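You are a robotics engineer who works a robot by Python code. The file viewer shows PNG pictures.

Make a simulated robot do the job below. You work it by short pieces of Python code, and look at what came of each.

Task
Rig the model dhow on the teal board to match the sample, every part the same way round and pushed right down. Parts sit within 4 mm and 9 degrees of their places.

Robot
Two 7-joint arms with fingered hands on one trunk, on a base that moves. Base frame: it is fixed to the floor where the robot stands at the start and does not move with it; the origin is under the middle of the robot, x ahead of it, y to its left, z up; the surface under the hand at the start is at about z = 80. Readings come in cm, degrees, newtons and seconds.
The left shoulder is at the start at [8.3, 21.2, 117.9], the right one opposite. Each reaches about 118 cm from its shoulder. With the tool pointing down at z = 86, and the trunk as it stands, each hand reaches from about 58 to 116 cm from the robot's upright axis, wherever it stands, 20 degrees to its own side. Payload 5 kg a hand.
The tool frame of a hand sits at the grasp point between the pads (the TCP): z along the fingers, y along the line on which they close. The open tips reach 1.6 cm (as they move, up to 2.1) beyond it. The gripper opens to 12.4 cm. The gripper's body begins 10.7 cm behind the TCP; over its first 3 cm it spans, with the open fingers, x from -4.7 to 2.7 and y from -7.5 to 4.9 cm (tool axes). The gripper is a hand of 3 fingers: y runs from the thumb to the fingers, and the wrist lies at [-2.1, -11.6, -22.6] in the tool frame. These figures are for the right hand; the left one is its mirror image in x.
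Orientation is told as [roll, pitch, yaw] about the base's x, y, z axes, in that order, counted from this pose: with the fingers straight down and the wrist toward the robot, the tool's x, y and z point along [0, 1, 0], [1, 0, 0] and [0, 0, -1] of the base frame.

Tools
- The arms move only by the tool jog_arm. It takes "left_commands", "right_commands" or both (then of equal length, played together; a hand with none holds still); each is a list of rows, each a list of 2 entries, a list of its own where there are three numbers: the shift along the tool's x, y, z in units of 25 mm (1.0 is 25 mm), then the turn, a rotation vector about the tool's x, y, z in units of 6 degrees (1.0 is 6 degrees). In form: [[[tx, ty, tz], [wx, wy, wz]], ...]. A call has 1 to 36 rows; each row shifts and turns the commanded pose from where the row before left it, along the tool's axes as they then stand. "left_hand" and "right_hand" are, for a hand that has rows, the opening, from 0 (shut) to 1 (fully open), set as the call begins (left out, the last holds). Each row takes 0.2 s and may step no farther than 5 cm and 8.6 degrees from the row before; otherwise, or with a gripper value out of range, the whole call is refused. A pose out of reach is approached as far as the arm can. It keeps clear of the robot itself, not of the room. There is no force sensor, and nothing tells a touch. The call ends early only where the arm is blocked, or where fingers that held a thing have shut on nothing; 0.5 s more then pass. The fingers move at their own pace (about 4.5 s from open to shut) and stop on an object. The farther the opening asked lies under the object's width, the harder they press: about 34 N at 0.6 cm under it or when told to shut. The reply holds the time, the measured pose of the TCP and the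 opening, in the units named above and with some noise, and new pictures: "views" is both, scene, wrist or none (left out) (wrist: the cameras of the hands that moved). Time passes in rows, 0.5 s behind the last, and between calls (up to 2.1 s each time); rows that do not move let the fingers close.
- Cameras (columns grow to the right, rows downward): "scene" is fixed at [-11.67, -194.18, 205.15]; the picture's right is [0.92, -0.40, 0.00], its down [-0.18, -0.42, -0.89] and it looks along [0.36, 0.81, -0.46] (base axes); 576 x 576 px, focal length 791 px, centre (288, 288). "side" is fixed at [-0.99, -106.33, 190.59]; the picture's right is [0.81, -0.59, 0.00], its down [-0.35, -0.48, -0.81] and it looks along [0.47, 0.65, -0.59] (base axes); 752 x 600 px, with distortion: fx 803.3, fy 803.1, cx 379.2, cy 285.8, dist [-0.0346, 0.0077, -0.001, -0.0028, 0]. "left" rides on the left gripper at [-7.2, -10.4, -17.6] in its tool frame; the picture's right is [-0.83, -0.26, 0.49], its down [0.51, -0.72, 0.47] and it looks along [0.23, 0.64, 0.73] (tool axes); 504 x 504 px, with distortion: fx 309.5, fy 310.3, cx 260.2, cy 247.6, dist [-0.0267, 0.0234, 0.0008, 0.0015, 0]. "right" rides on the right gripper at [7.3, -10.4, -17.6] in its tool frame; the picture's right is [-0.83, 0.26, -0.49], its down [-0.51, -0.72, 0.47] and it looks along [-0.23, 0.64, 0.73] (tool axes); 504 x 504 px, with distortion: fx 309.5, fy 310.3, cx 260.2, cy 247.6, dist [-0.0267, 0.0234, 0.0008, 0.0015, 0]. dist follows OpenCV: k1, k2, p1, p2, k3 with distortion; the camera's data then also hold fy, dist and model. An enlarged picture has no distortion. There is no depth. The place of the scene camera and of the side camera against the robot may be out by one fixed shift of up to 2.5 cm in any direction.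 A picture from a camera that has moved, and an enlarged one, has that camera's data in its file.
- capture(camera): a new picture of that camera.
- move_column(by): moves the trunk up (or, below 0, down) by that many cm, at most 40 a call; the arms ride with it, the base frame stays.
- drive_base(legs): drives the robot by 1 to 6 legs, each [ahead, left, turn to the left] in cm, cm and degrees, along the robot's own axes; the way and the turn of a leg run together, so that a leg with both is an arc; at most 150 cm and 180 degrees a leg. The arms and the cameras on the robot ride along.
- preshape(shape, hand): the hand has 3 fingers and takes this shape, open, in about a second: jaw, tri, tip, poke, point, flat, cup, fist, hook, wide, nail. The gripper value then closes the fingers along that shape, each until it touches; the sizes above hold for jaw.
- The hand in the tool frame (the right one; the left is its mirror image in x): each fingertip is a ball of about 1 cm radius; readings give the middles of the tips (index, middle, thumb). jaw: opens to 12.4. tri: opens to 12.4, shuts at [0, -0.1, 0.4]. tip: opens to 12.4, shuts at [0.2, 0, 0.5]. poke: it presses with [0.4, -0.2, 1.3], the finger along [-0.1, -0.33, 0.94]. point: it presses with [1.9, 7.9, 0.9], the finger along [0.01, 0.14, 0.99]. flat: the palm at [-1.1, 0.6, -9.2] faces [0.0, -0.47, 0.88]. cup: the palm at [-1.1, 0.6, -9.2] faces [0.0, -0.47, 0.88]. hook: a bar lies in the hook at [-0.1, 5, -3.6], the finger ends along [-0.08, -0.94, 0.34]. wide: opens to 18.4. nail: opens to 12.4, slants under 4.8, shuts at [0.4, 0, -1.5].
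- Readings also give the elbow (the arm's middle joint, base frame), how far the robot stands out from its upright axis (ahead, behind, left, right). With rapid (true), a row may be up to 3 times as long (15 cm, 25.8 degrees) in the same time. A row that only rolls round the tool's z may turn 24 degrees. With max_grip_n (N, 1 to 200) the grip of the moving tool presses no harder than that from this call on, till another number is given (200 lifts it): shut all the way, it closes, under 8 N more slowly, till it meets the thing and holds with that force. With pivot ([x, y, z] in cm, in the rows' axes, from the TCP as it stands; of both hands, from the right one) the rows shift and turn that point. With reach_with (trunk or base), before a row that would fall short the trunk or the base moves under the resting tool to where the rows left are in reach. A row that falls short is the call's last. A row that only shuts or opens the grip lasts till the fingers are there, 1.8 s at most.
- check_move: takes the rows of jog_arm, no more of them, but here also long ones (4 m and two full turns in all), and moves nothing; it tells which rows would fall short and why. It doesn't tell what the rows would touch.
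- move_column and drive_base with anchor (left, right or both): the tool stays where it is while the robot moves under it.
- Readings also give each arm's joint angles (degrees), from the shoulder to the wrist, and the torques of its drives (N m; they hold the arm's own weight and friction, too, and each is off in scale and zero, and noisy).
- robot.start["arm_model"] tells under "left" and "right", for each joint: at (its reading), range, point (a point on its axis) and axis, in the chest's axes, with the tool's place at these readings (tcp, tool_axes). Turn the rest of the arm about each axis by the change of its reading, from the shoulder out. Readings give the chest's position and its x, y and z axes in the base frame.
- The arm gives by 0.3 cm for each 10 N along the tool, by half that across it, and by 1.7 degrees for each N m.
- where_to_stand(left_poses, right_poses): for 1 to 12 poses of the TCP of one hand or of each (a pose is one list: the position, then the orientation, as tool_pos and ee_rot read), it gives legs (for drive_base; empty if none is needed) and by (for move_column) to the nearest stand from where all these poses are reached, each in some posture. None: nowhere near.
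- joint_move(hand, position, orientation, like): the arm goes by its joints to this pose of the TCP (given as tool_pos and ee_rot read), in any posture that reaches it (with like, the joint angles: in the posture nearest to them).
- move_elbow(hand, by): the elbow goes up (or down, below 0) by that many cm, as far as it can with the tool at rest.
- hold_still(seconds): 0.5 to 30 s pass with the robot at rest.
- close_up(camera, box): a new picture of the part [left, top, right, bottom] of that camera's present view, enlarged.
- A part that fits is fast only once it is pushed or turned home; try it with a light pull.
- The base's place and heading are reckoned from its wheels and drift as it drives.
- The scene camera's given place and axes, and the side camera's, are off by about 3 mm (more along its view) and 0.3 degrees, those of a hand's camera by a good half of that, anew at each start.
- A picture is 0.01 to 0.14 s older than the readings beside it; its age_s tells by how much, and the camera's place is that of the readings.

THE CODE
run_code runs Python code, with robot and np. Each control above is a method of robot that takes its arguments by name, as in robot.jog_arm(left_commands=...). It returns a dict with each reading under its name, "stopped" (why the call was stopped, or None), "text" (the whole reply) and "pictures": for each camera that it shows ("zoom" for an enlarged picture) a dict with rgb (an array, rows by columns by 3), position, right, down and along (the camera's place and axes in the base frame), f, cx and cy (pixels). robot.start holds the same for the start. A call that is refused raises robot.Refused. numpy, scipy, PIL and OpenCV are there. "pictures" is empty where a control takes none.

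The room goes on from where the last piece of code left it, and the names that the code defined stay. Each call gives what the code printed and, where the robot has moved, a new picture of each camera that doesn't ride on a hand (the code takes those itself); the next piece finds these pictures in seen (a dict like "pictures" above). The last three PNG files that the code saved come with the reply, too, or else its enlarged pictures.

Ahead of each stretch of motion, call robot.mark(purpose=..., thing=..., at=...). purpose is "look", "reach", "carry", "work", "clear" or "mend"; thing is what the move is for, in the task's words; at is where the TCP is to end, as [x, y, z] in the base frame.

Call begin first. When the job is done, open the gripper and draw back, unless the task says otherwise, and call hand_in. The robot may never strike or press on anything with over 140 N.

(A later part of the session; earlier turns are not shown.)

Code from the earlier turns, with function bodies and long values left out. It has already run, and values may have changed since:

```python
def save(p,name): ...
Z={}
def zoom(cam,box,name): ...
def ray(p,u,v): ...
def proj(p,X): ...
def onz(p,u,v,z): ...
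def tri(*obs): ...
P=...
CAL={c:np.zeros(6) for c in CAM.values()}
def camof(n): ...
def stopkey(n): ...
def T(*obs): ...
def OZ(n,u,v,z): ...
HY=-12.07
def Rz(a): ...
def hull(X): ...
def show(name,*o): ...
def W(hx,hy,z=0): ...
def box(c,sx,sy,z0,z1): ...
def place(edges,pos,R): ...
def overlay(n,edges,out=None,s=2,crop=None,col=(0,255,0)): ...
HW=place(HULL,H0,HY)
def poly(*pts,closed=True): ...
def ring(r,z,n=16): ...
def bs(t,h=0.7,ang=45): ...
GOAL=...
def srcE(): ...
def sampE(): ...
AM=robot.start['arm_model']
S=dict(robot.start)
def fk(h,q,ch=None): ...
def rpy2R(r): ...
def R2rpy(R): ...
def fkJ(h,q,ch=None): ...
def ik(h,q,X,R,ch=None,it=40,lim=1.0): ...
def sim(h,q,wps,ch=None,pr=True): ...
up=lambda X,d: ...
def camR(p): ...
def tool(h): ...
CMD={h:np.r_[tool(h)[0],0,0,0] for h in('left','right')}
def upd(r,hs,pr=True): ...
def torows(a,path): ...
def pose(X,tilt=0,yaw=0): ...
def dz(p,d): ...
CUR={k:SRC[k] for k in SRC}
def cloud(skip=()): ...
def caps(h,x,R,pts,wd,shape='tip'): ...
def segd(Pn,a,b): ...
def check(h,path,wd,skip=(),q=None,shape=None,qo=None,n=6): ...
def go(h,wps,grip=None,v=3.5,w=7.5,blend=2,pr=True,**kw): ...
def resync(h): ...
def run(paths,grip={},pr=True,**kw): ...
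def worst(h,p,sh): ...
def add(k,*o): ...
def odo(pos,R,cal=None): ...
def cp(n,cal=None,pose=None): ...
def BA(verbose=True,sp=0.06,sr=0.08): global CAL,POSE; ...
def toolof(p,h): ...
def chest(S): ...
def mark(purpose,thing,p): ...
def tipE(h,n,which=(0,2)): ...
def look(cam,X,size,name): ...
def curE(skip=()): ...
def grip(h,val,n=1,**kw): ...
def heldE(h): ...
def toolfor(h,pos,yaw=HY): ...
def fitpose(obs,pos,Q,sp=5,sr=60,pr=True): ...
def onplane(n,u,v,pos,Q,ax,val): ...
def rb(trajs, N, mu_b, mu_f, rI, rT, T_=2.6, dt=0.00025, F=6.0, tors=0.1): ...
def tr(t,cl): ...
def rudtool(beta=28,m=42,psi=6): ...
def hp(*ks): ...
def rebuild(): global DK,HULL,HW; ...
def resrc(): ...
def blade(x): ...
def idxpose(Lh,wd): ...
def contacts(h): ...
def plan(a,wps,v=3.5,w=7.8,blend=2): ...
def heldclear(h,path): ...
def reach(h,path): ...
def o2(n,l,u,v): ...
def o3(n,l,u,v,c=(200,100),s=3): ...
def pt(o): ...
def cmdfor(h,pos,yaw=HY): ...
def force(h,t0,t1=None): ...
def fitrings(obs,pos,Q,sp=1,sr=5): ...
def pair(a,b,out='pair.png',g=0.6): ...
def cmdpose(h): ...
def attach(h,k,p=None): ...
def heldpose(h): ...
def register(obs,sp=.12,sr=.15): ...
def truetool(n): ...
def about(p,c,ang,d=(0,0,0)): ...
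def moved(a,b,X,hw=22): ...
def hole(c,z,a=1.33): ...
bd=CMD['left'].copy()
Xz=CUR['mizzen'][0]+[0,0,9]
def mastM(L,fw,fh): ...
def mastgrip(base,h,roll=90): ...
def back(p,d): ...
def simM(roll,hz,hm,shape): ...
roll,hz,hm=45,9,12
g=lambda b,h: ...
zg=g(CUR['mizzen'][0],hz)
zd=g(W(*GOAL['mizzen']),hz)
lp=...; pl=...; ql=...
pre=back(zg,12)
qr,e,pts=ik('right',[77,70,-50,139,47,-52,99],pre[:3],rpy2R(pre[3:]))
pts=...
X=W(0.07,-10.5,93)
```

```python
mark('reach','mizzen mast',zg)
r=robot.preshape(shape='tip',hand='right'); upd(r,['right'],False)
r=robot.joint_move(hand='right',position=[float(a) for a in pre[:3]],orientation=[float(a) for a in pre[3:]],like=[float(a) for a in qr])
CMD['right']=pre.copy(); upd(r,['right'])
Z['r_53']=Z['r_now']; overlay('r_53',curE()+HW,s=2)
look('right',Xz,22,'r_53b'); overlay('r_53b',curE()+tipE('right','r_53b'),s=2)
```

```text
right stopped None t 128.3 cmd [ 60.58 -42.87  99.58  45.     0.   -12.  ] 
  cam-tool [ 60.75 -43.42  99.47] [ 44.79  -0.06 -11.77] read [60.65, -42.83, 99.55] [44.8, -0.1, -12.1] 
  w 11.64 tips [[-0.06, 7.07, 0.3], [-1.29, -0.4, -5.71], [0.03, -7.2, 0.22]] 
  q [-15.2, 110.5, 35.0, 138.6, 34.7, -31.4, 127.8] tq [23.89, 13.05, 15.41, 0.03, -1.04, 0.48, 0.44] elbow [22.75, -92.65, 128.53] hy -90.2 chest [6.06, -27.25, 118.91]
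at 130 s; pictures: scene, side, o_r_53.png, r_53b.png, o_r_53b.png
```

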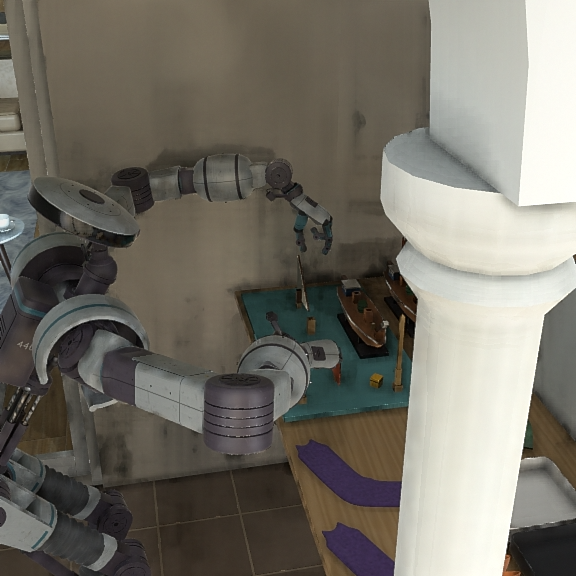

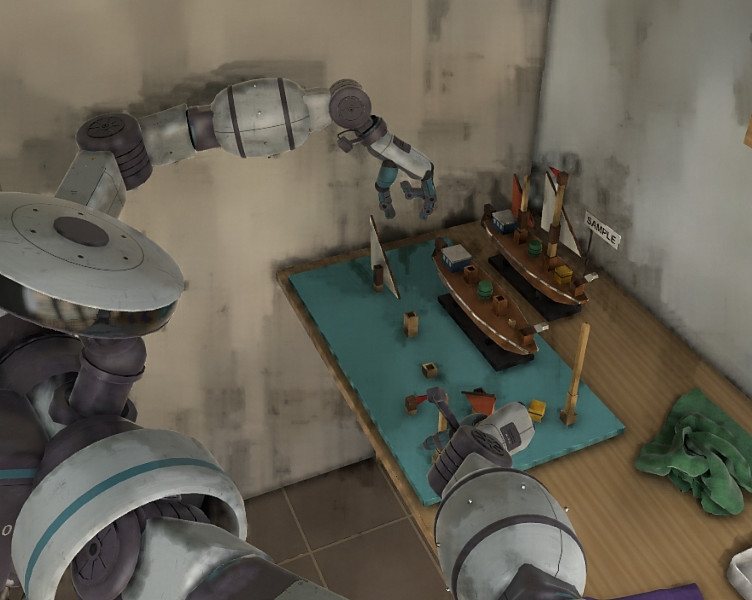

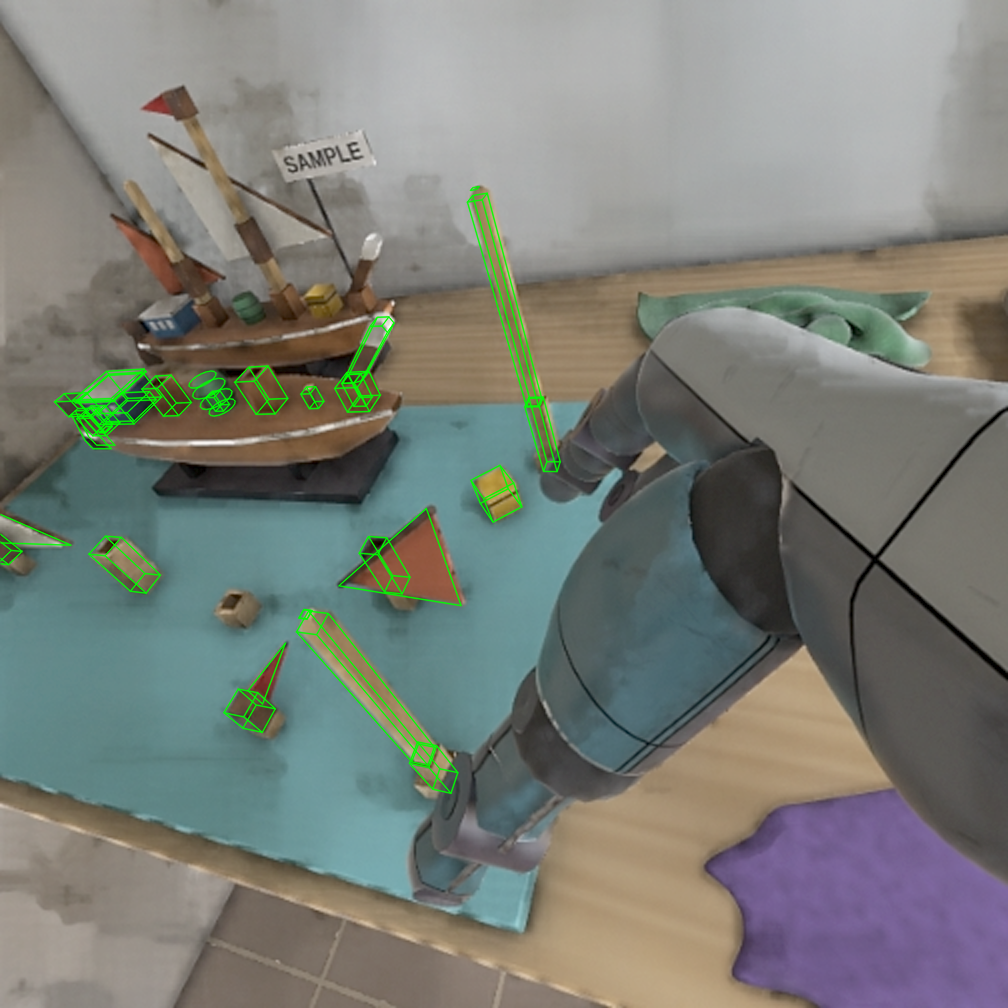

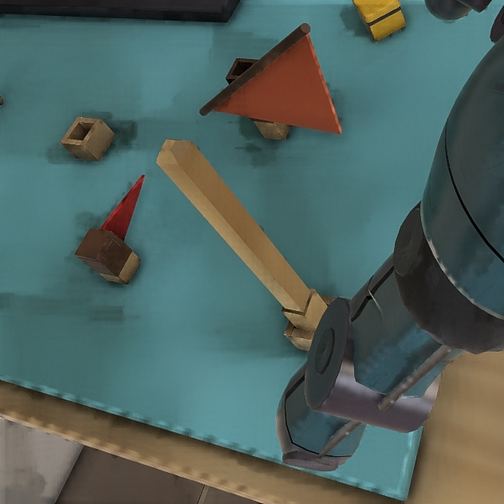

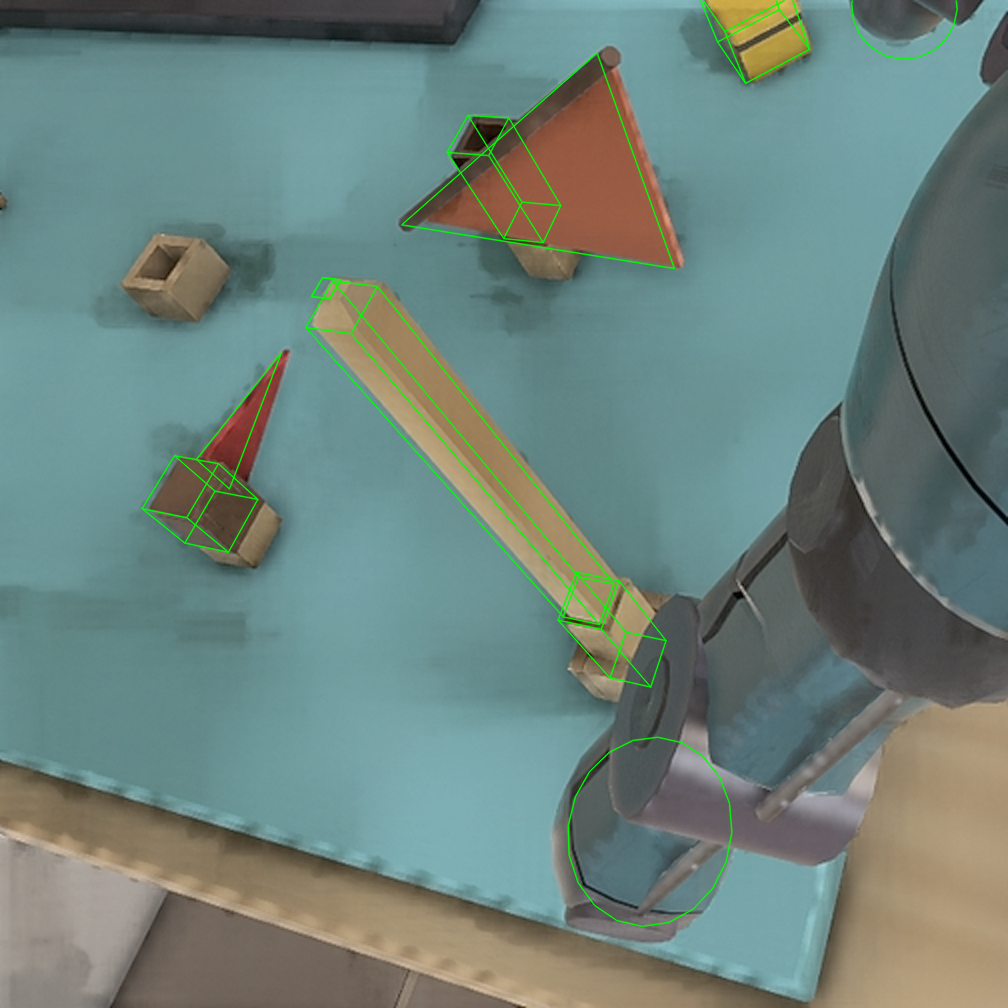

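```python
print(r['text'][:1500])
p=plan(pre,[zg,dz(zg,5),g(W(-22,-14,94),hz),g(W(-7,7,96),hz),dz(zd,4.3),zd]); print(len(p))
t=robot.check_move(right_commands=torows(CMD['right'],p)); print(t['text'])
```

```text
clock: 128.3
left_tool_pos: [85.17, 6.0, 106.03]
left_ee_rot: [0.0, -0.2, -39.8]
left_width: 4.72
left_shape: tip
left_fingertips: [[-0.1, 3.29, 0.4], [1.17, -0.51, -5.71], [-0.05, -3.37, 0.28]]
left_joint angles: [133.3, 56.4, -95.1, 82.9, 105.1, -59.6, -15.1]
left_joint torques: [36.6, -5.5, 20.42, -3.19, 0.54, 1.55, -0.18]
left_elbow: [36.87, 31.51, 123.68]
right_tool_pos: [60.65, -42.83, 99.55]
right_ee_rot: [44.8, -0.1, -12.1]
right_width: 11.64
right_shape: tip
right_fingertips: [[-0.06, 7.07, 0.3], [-1.29, -0.4, -5.71], [0.03, -7.2, 0.22]]
right_joint angles: [-15.2, 110.5, 35.0, 138.6, 34.7, -31.4, 127.8]
right_joint torques: [23.89, 13.05, 15.41, 0.03, -1.04, 0.48, 0.44]
right_elbow: [22.75, -92.65, 128.53]
trunk travel left (down, up): [-37.4, 19.0]
robot x, y, heading: [-0.78, -27.01, -0.2]
stands out: [91.5, 27.9, 67.0, 74.3]
chest position: [6.06, -27.25, 118.91]
chest axes: [[0.8542, -0.0046, -0.5199], [0.0054, 1.0, 0.0], [0.5199, -0.0028, 0.8542]]
22
right hand would fall short: row 14, 15, 16, 17, 18, 19, 20, 21 (row 14: joint 2 at its end (1 is at the shoulder); short by 0.7 cm and 0.0 degrees; another posture of the arm reaches the last pose; with reach_with the robot looks for a place from which the rows are in reach)
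right fingertips at the last pose, as now bent (base frame): [[102.4, -5.2, 98.9], [93.9, -8.7, 102.3], [88.4, -2.3, 99.0]]
at 132 s; pictures: scene, side
```

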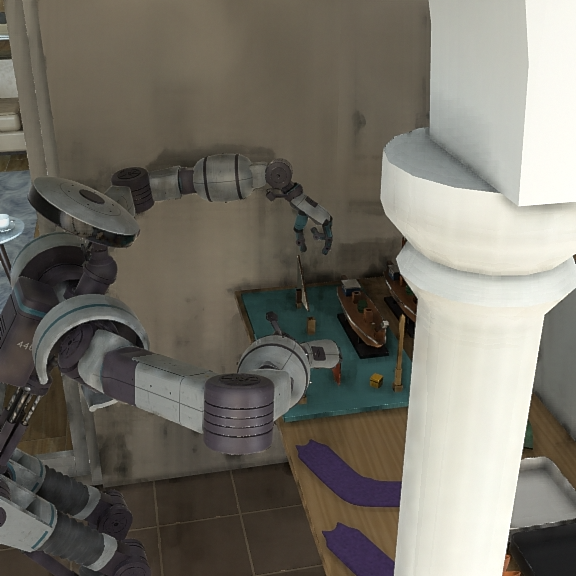

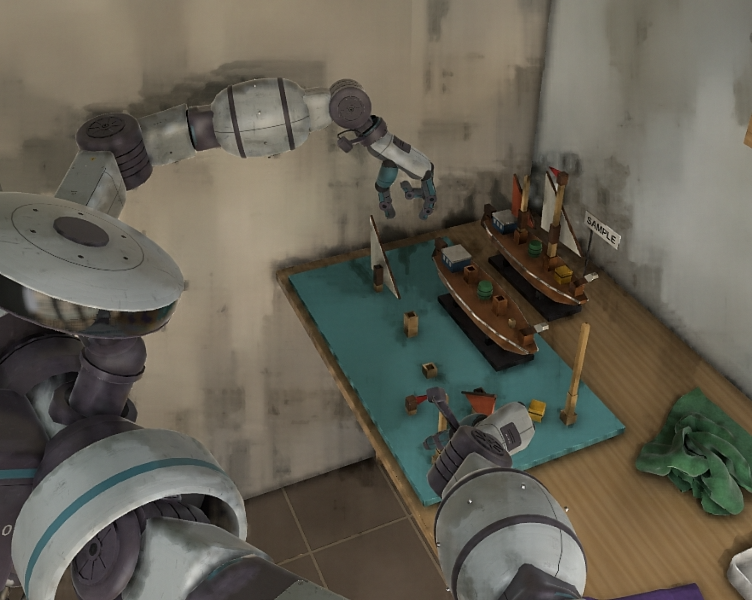

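```python
q0=np.array(S['right_joint angles']); print(fk('right',q0)[0])
for sg in(1,-1):
    q=q0.copy(); n0=None
    for i in range(41):
        J=fkJ('right',q)[3]; n=np.linalg.svd(J)[2][-1]
        if n0 is None: n=n*np.sign(n[0])*sg
        elif n@n0<0: n=-n
        n0=n
        if i%5==0: print(np.round(q),np.round(fk('right',q)[2][3]),round(np.linalg.norm(q-qr)),round(np.linalg.norm(q-np.array(AM['right']['at']))))
        q,e,pts=ik('right',q+4*n,pre[:3],rpy2R(pre[3:]))
    print()
for t in np.linspace(0,1,9):
    x,R,pts=fk('right',(1-t)*q0+t*qr); print(hull(x),R2rpy(R),pts[3])
```

```text
[ 60.94 -43.47  99.54]
[-15. 110.  35. 139.  35. -31. 128.] [ 23. -93. 129.] 136 120
[ -8. 116.  26. 139.  26. -29. 140.] [ 25. -91. 133.] 133 131
[ -3. 122.  18. 139.  16. -26. 154.] [ 25. -89. 138.] 135 146
[ -0. 128.  13. 139.   5. -25. 168.] [ 26. -87. 141.] 143 164
[  0. 129.  12. 139.   3. -25. 171.] [ 27. -86. 142.] 145 167
[  0. 129.  12. 139.   3. -25. 171.] [ 27. -86. 142.] 145 167
[  0. 129.  12. 139.   3. -25. 171.] [ 27. -86. 142.] 145 167
[  0. 129.  12. 139.   3. -25. 171.] [ 27. -86. 142.] 145 167
[  0. 129.  12. 139.   3. -25. 171.] [ 27. -86. 142.] 145 167

[-15. 110.  35. 139.  35. -31. 128.] [ 23. -93. 129.] 136 120
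[-27. 107.  49. 139.  39. -36. 121.] [ 23. -94. 125.] 150 119
[-39. 105.  62. 139.  42. -38. 116.] [ 23. -95. 121.] 166 124
[-52. 103.  77. 139.  44. -41. 112.] [ 22. -95. 119.] 184 134
[-65. 103.  91. 139.  46. -43. 108.] [ 22. -95. 116.] 202 146
[-68. 103.  93. 139.  46. -44. 108.] [ 22. -95. 116.] 206 148
[-65. 103.  91. 139.  46. -43. 108.] [ 22. -95. 116.] 202 146
[-68. 103.  93. 139.  46. -44. 108.] [ 22. -95. 116.] 206 148
[-65. 103.  91. 139.  46. -43. 108.] [ 22. -95. 116.] 202 146

[-25.3  -34.12  99.54] [ 44.79  -0.15 -11.91] [ 23.34 -93.27 128.59]
[-23.38 -39.47 100.28] [ 43.26  -1.92 -17.75] [ 18.71 -94.8  127.87]
[-22.42 -43.51 100.61] [ 43.08  -2.63 -22.4 ] [ 14.93 -95.95 125.77]
[-22.11 -45.87 100.46] [ 43.75  -2.39 -25.47] [ 12.38 -96.68 122.62]
[-22.21 -46.37  99.98] [ 44.84  -1.49 -26.64] [ 11.31 -97.   118.9 ]
[-22.56 -45.05  99.46] [ 45.93  -0.4  -25.73] [ 11.82 -96.89 115.11]
[-23.18 -42.16  99.13] [ 46.62   0.41 -22.8 ] [ 13.84 -96.37 111.77]
[-24.17 -38.16  99.15] [ 46.47   0.6  -18.1 ] [ 17.15 -95.44 109.34]
[-25.63 -33.62  99.48] [ 44.99   0.04 -12.  ] [ 21.42 -94.14 108.2 ]
at 132 s; pictures: none, as the robot has not moved
```

```python
qr2,e,pts=ik('right',[68,66,-38,139,47,-56,95],pre[:3],rpy2R(pre[3:])); print(qr2,pts[3])
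mark('reach','mizzen mast',zg)
try:
    r=robot.joint_move(hand='right',position=[float(a) for a in pre[:3]],orientation=[float(a) for a in pre[3:]],like=[round(float(a),1) for a in qr2])
    upd(r,['right'])
except robot.Refused as e: print('refused',e)
```

```text
[ 67.87  69.58 -36.91 139.25  50.88 -55.03  94.32] [ 21.21 -93.27 104.55]
right stopped None t 136.8 cmd [ 60.58 -42.87  99.58  45.     0.   -12.  ] 
  cam-tool [ 60.72 -43.38  99.51] [ 45.05   0.07 -11.93] read [60.7, -42.82, 99.61] [45.0, 0.0, -12.2] 
  w 11.64 tips [[-0.06, 7.07, 0.3], [-1.29, -0.4, -5.71], [0.03, -7.2, 0.22]] 
  q [65.6, 69.2, -34.2, 138.7, 51.8, -55.2, 92.6] tq [22.65, 16.35, 15.93, 5.4, -0.93, 1.14, 0.56] elbow [20.25, -92.47, 103.74] hy -90.5 chest [6.05, -27.25, 118.89]
at 137 s; pictures: scene, side
```

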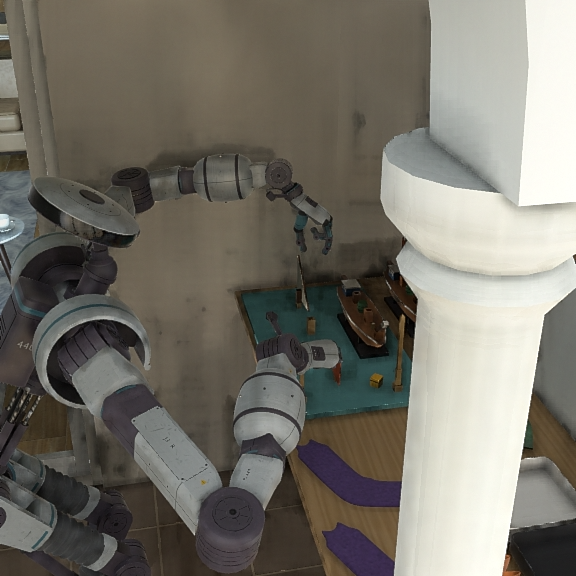

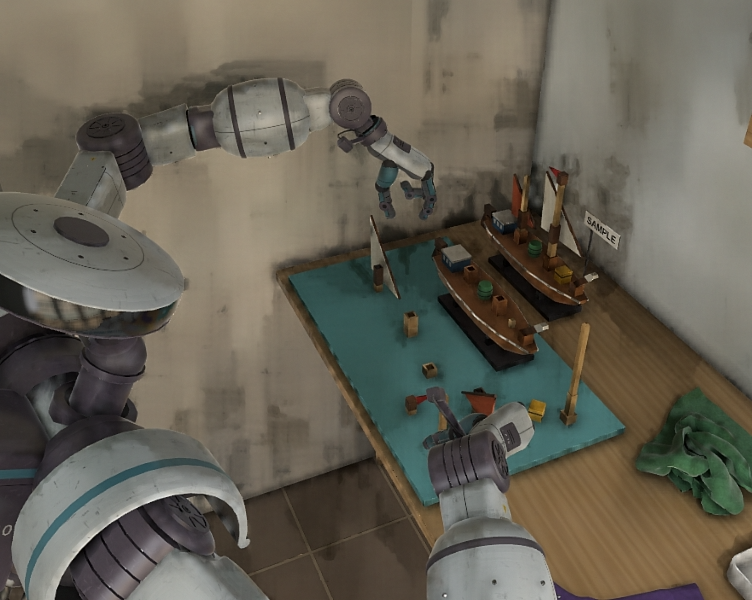

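```python
print(CAL)
print({k:(len(v),[o[0] for o in v if o[0][0]=='r']) for k,v in P.items()})
look('right',W(0,1,92),26,'r_54'); overlay('r_54',HW,s=3)
look('right',Xz,14,'r_54b'); overlay('r_54b',curE(),s=2)
```

```text
{'left': array([-0.15,  0.06,  0.11,  0.07, -0.05,  0.04]), 'right': array([ 0.03,  0.02, -0.09,  0.07, -0.02, -0.02]), 'side': array([-0.08,  0.03, -0.07, -0.09, -0.19, -0.06]), 'scene': array([ 0.04, -0.06,  0.08,  0.04,  0.28,  0.15]), 'shift': array([-0.71,  1.24,  0.79]), 'odo': array([ 0.1 , -0.76,  0.21])}
{'mz_fs': (4, []), 'mz_fb': (4, ['r_h1']), 'mz_nb': (4, ['r_h1']), 'mz_ns': (5, ['r_h1']), 'st_fs': (4, ['r_h1']), 'st_ns': (5, ['r_h1']), 'ru_fl': (5, ['r_rud']), 'ru_fr': (5, ['r_rud']), 'ru_nr': (5, ['r_rud']), 'ru_nl': (5, ['r_rud']), 'miz_tip': (3, ['r_miz']), 'main_tip': (5, ['r_p2', 'r1_m']), 'pen_tip': (4, ['r_pen']), 'stand_c': (3, ['r_p']), 'scab_fs': (2, []), 'scab_ns': (2, []), 'scab_nb': (3, []), 'smiz_tip': (2, []), 'spen_tip': (2, []), 'sign_tl': (2, []), 'sign_br': (2, []), 'ssail_c': (2, []), 'sred_c': (2, []), 'mn_fs': (6, ['r_h2']), 'mn_fb': (6, ['r_h2']), 'mn_ns': (5, ['r_h2']), 'mn_nb': (4, ['r_h2']), 'bw_fs': (6, ['r_h2', 'r1_m']), 'bw_fb': (6, ['r_h2', 'r1_m']), 'bw_nb': (6, ['r_h2', 'r1_m']), 'bw_ns': (6, ['r_h2', 'r1_m']), 'hold_nr': (4, ['r_cr', 'r1_m']), 'hold2_nr': (3, ['r_miz']), 'red_c': (4, ['r_sail']), 'bow_w': (5, ['r_bow']), 'bow_t': (3, ['r_bow']), 'cab_fl': (3, []), 'cab_fr': (2, []), 'yard_lo': (4, []), 'peg1': (4, ['r_h2']), 'peg2': (7, ['r_h2', 'r1_m']), 'wsl_a': (4, []), 'wsl_d': (4, []), 'wsl_b': (3, []), 'wsl_c': (3, []), 'bar_top': (3, []), 'bowh_b': (3, ['r_bow']), 'bowh_t': (4, ['r_bow']), 'rh_fb': (2, []), 'rh_nb': (2, []), 'rh_ns': (4, ['r_rud']), 'rh_fs': (2, []), 'rh_bot': (4, ['r_rud']), 'pen_b':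 (3, ['r_pen']), 'pen_cb': (3, ['r_pen']), 'pen_hb': (3, ['r_pen']), 'red_lo': (4, ['r_sail']), 'rf_a': (3, []), 'rf_b': (2, []), 'rf_c': (3, []), 'rf_d': (2, []), 'rf_e': (3, []), 'rail_ns': (3, []), 'pl_bns': (3, ['r_h1']), 'sti_ns': (3, ['r_h1']), 'sti_nb': (4, ['r_h1']), 'mni_fs': (2, []), 'mni_fb': (2, []), 'mni_nb': (2, []), 'mni_ns': (2, [])}
at 141 s; pictures: o_r_54.png, r_54b.png, o_r_54b.png
```

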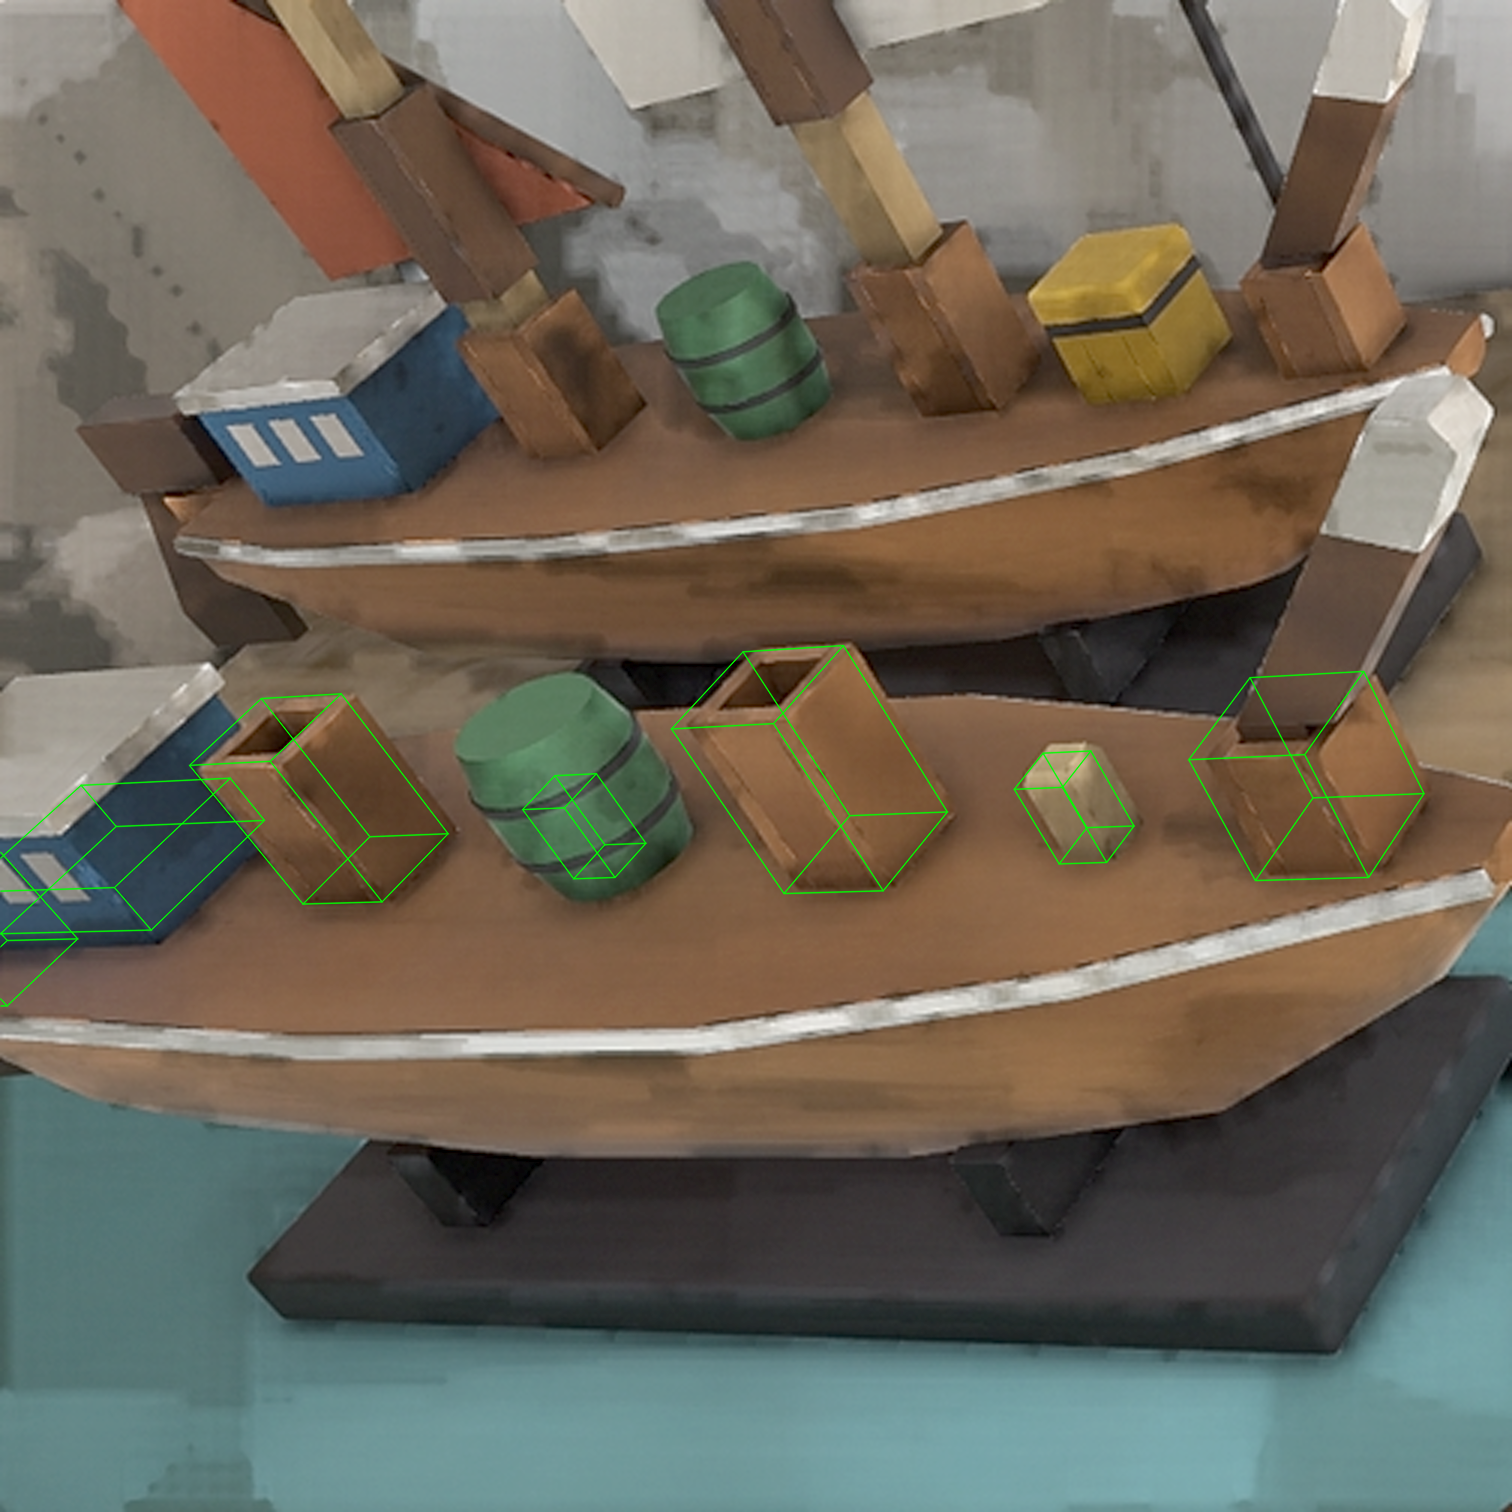

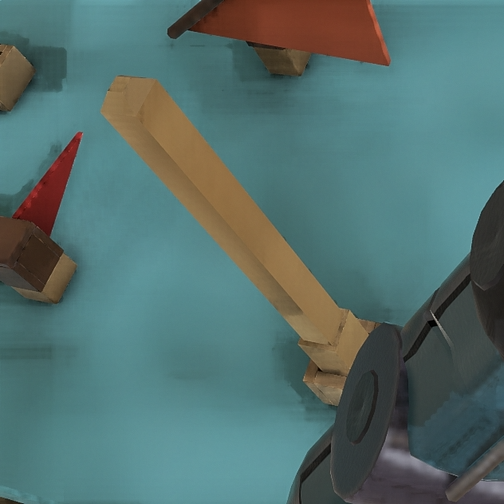

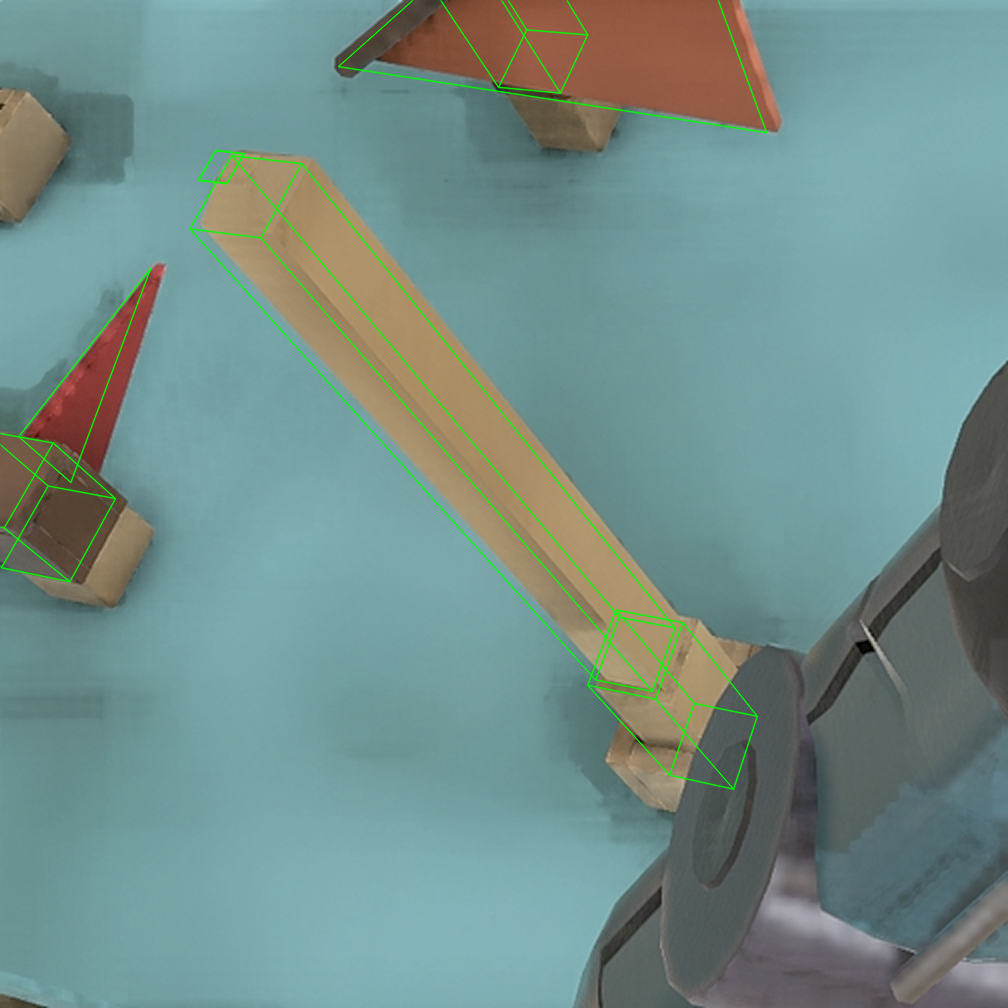

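```python
def a3(n,s,**k):
    for key,(u,v) in k.items(): add(key,(n,(u+.5)/s-.5,(v+.5)/s-.5))
a3('r_54',3,mz_fs=(272,698),mz_fb=(348,694),mz_ns=(197,768),mz_nb=(280,764),mn_fs=(752,652),mn_fb=(849,644),mn_ns=(680,727),mn_nb=(786,722),bw_fb=(1374,677),bw_nb=(1315,757),bw_ns=(1198,760),peg2=(1058,760))
a3('r_54b',2,pen_tip=(160,266),miz_tip=(234,172),red_c=(776,130),red_lo=(342,68))
a3('s_51',2,pen_tip=(667,200),miz_tip=(777,199),red_c=(1271,605))
CAL0={k:v.copy() for k,v in CAL.items()}
D=BA(False,.1,.13)
for k in['miz_tip','main_tip','pen_tip','red_c','red_lo','mz_fs','mz_fb','mz_nb','mz_ns','mn_fs','mn_nb','peg2']: print(k,hull(D[k][0]),D[k][1])
x,R=odo(pre[:3],rpy2R(pre[3:])); CMD['right']=np.r_[x,R2rpy(R)]; print(CMD['right'],tool('right')[0])
overlay('r_54b',curE(),s=2); overlay('s_51',curE(),s=2,crop=(280,70,480,560))
```

```text
{'left': array([-0.13,  0.05,  0.14,  0.06, -0.05,  0.06]), 'right': array([-0.02,  0.01, -0.06,  0.06, -0.02, -0.03]), 'side': array([-0.07,  0.  , -0.08, -0.08, -0.2 , -0.03]), 'scene': array([ 0.03, -0.03,  0.08,  0.06,  0.27,  0.17]), 'shift': array([-0.66,  1.2 ,  0.72]), 'odo': array([ 0.13, -0.77,  0.25])}
[('l', array([-0.05, -0.03,  0.02,  0.05,  0.01, -0.04])), ('l', array([-0.02, -0.  , -0.06,  0.01, -0.05,  0.04])), ('l', array([ 0.03,  0.01, -0.  , -0.04,  0.03,  0.06])), ('l', array([ 0.03,  0.04,  0.03,  0.  , -0.04,  0.  ])), ('l', array([ 0.03,  0.  , -0.02,  0.03, -0.01, -0.09])), ('l', array([-0.01, -0.03, -0.02, -0.02,  0.01,  0.01])), ('r', array([ 0.  , -0.03,  0.01,  0.08,  0.02,  0.02])), ('r', array([-0.03, -0.  ,  0.  , -0.06, -0.05, -0.03])), ('r', array([ 0.02,  0.03,  0.03, -0.01, -0.02,  0.05]))]
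mn_nb [-1.02 -0.89 93.35] [4.5 1.  0.8 2.  2.8]
miz_tip [-25.8  -24.86  99.19] [1.2 0.6 1.2 0.5 0.8]
main_tip [  1.03 -24.87 105.27] [0.4 0.8 1.7 3.3 2.5]
pen_tip [-19.85 -10.91  84.45] [1.2 0.1 0.6 2.2 0.5 0.6]
red_c [-14.89 -22.69  83.82] [1.2 0.7 1.1 1.2 0.8 1.2]
red_lo [-15.17 -13.09  84.91] [0.8 0.8 2.1 0.8 1.7]
mz_fs [ 1.13 12.92 93.19] [1.2 0.8 0.6 2.1 1.2]
mz_fb [ 1.11 10.95 93.11] [0.2 0.3 0.5 1.  1.2]
mz_nb [-0.95 11.11 93.02] [0.8 0.4 1.3 0.8 1.2]
mz_ns [-0.98 13.04 93.13] [1.7 3.3 0.4 0.5 0.8 0.7]
mn_fs [ 1.21  1.16 93.46] [1.8 1.6 1.1 1.1 1.1 1.2 1.1]
mn_nb [-1.02 -0.89 93.35] [4.5 1.  0.8 2.  2.8]
peg2 [ 0.07 -4.91 91.73] [1.6 0.2 1.4 2.8 1.1 1.3 1.4 1.6]
[ 60.78 -43.38  99.58  45.     0.   -11.75] [ 60.75 -43.37  99.51]
at 143 s; pictures: o_r_54b.png, o_s_51.png
```

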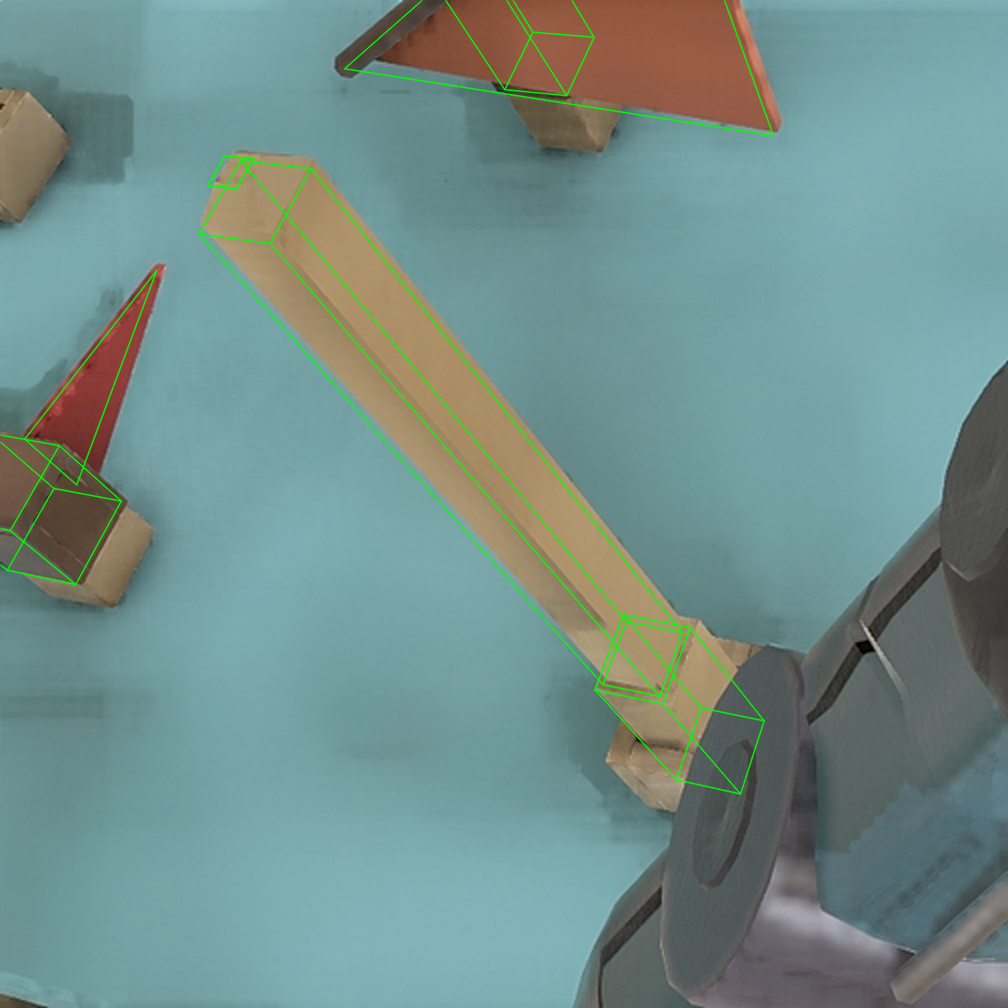

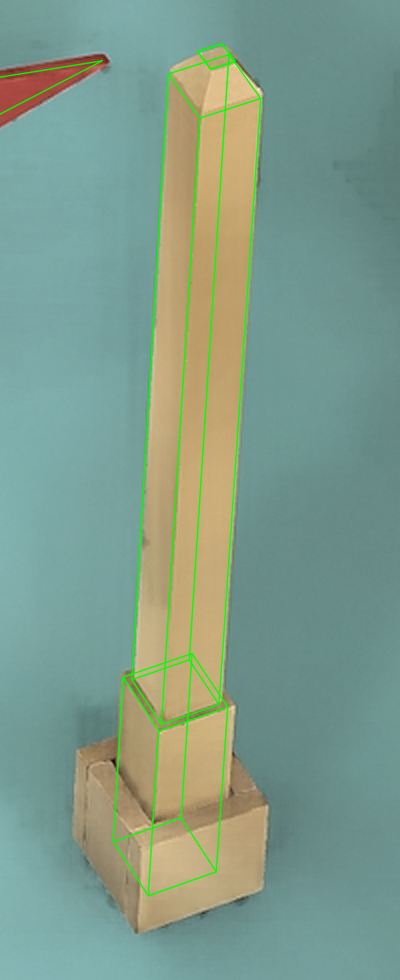

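```python
CUR['mizzen']=(W(-25.78,-24.86,81.8),HY); CUR['main']=(W(1.03,-24.87,81.85),HY)
def mastgrip(base,h,roll=45): return pose(np.array(base)+[0,0,h]-rpy2R([roll,0,-12])@[0.2,-.1,.33],roll,-12)
zg=mastgrip(CUR['mizzen'][0],9.5)
path=plan(CMD['right'],[(back(zg,3),1.2),(zg,.7)]); q=check('right',path,8)
zd=mastgrip(W(*GOAL['mizzen']),9.5)
p=plan(zg,[dz(zg,6),mastgrip(W(-22,-14,95),9.5),mastgrip(W(-5,8,96.5),9.5),dz(zd,4.3),zd]); q=check('right',p,1,skip=['mizzen'],q=q)
mark('reach','mizzen mast',zg)
run({'right':path},{'right':2.6/12})
look('right',zg[:3],12,'r_55'); overlay('r_55',curE()+tipE('right','r_55'),s=2)
look('side',zg[:3],14,'s_55'); overlay('s_55',curE()+tipE('right','s_55'),s=1)
```

```text
rows 14 ikerr 0.01 q [ 63  54 -43 136  34 -61  95] elb [ 26. -86.  94.] [('mizzen', (2.1, 'mid', 13)), ('red', (4.7, 'idx', 13)), ('table', (8.1, 'thumb', 13)), ('pennant', (13.6, 'idx', 13)), ('crate', (15.8, 'idx', 13)), ('main', (19.7, 'idx0', 13))]
rows 19 ikerr 0.01 q [ 98   5 -55  72  34 -58  83] elb [ 53. -50. 100.] [('hull', (5.1, 'thumb', 18)), ('red', (5.7, 'fore', 18)), ('cabin', (6.2, 'idx', 18)), ('otherarm', (6.2, 'thumb1', 15)), ('table', (6.5, 'elbow', 6)), ('barrel', (6.6, 'thumb', 18))]
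right stopped None t 145.9 cmd [ 62.43 -34.71  91.39  45.     0.   -12.  ] 
  cam-tool [ 62.35 -34.73  91.45] [ 45.03   0.09 -11.88] read [62.32, -34.2, 91.32] [45.0, 0.0, -12.2] 
  w 2.49 tips [[0.2, 2.33, 0.53], [-1.29, -0.4, -5.71], [-0.01, -2.47, 0.42]] 
  q [63.4, 53.6, -42.6, 135.6, 34.2, -61.1, 95.2] tq [25.13, 10.18, 14.11, 9.22, -1.16, 1.21, 0.5] elbow [25.72, -85.74, 93.94] hy -82.8 chest [6.04, -27.25, 118.89]
at 147 s; pictures: scene, side, o_r_55.png, s_55.png, o_s_55.png
```

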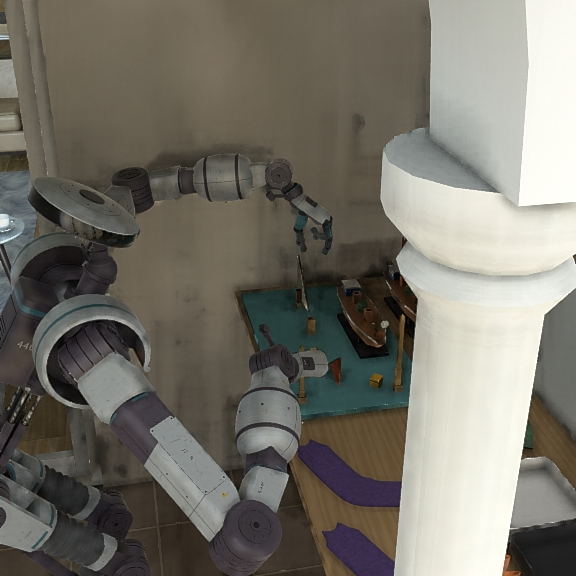

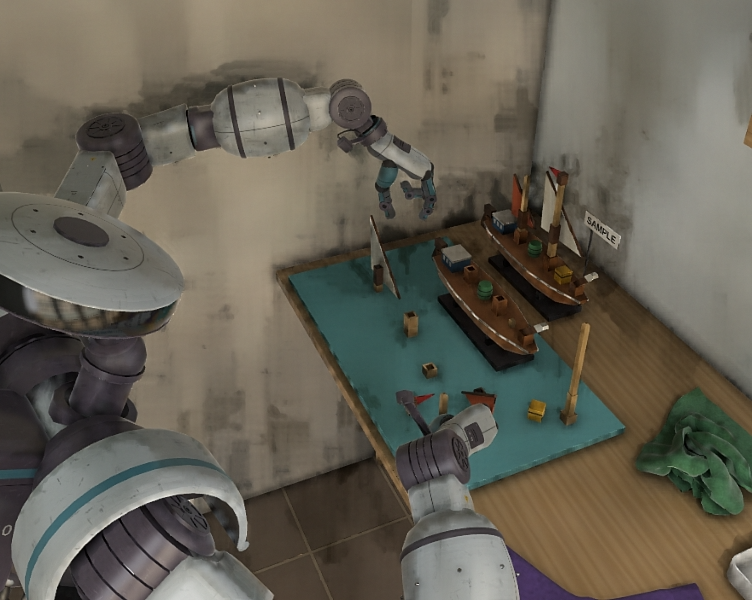

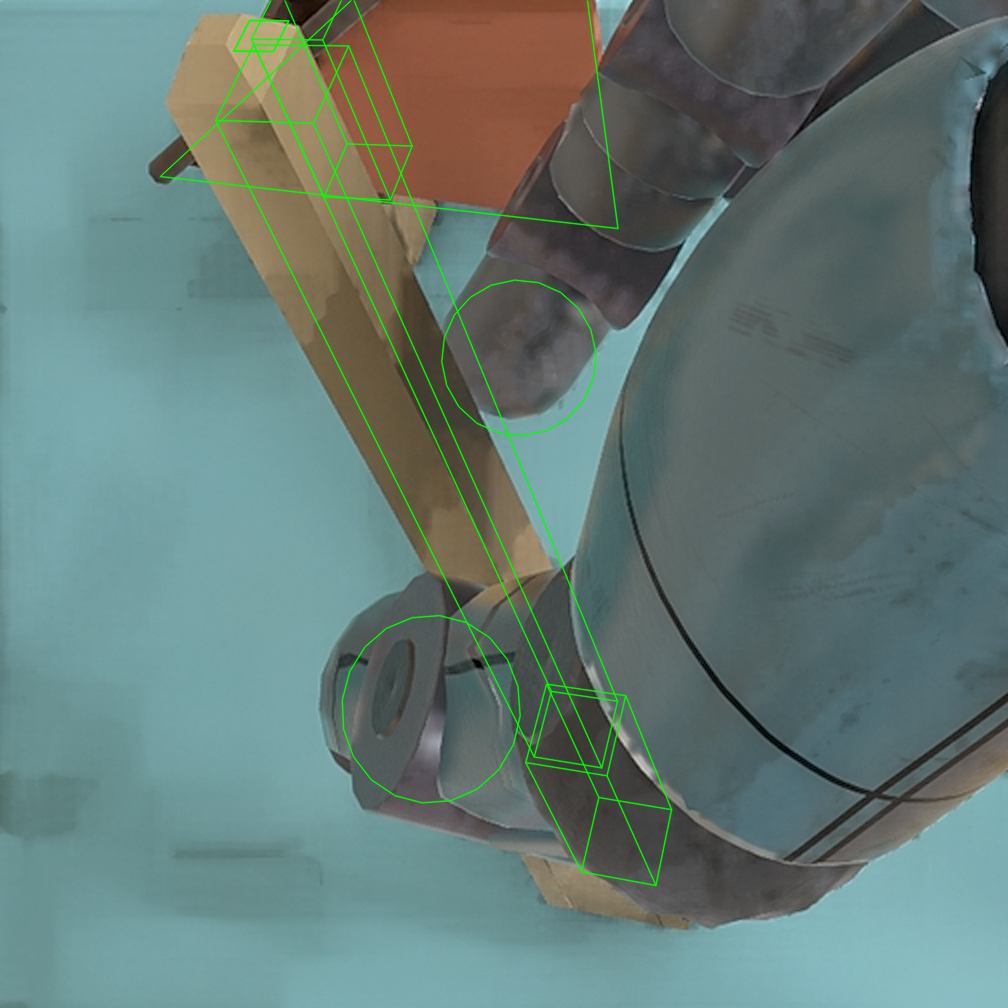

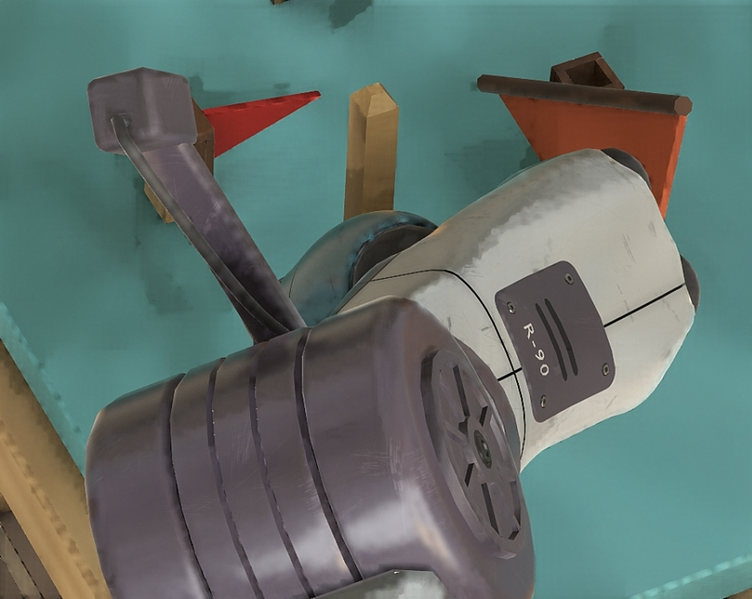

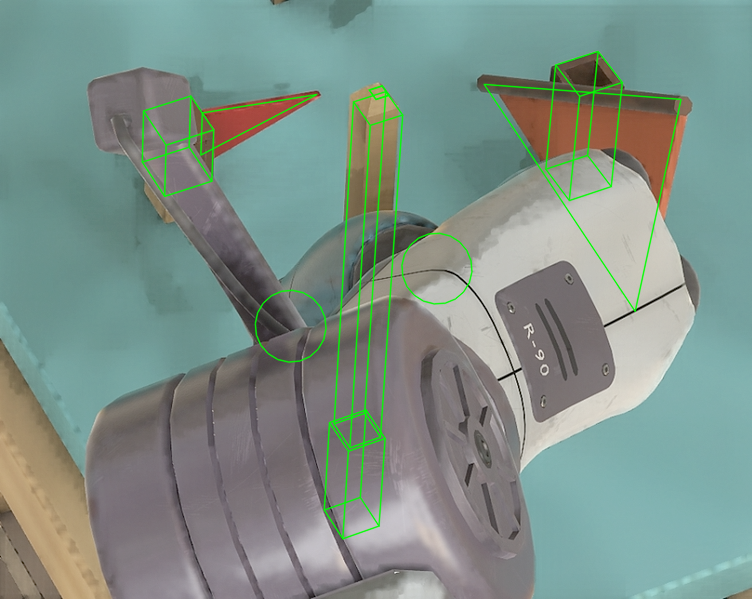

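```python
print(P['hold2_nr'],P['pen_hb'],P['pen_cb'],P['pen_b'],[ (k,hull(D[k][0])) for k in('hold2_nr','pen_hb','pen_cb','pen_b','bowh_b','bowh_t','hold_nr')])
look('right',W(-20,-16,87),18,'r_55b'); look('right',W(0,-10,96),34,'r_55c')
def marks(keys,s=.12): return sum([[np.array([D[k][0]-d,D[k][0]+d]) for d in np.eye(3)*s] for k in keys],[])
overlay('r_55b',marks(D),s=3); overlay('r_55c',marks(D),s=3)
```

```text
[('r_miz', 197, 424), ('s_p', 135, 535), ('c_p1', 176, 544)] [('r_pen', 176, 360), ('c_p1', 137, 375), ('l7b', 327.5, 78.5)] [('r_pen', 176, 343), ('c_p1', 136, 354), ('l7b', 274, 81)] [('r_pen', 125, 260), ('c_p1', 130, 296), ('l7b', 206, 140)] [('hold2_nr', array([-26.91, -26.05,  81.8 ])), ('pen_hb', array([-25.59, -11.71,  81.72])), ('pen_cb', array([-25.66, -11.72,  82.94])), ('pen_b', array([-25.66, -10.11,  85.27])), ('bowh_b', array([-17.95,  -4.04,  81.71])), ('bowh_t', array([-17.96,  -1.79,  83.56])), ('hold_nr', array([  0.07, -25.98,  81.79]))]
at 147 s; pictures: r_55c.png, o_r_55b.png, o_r_55c.png
```

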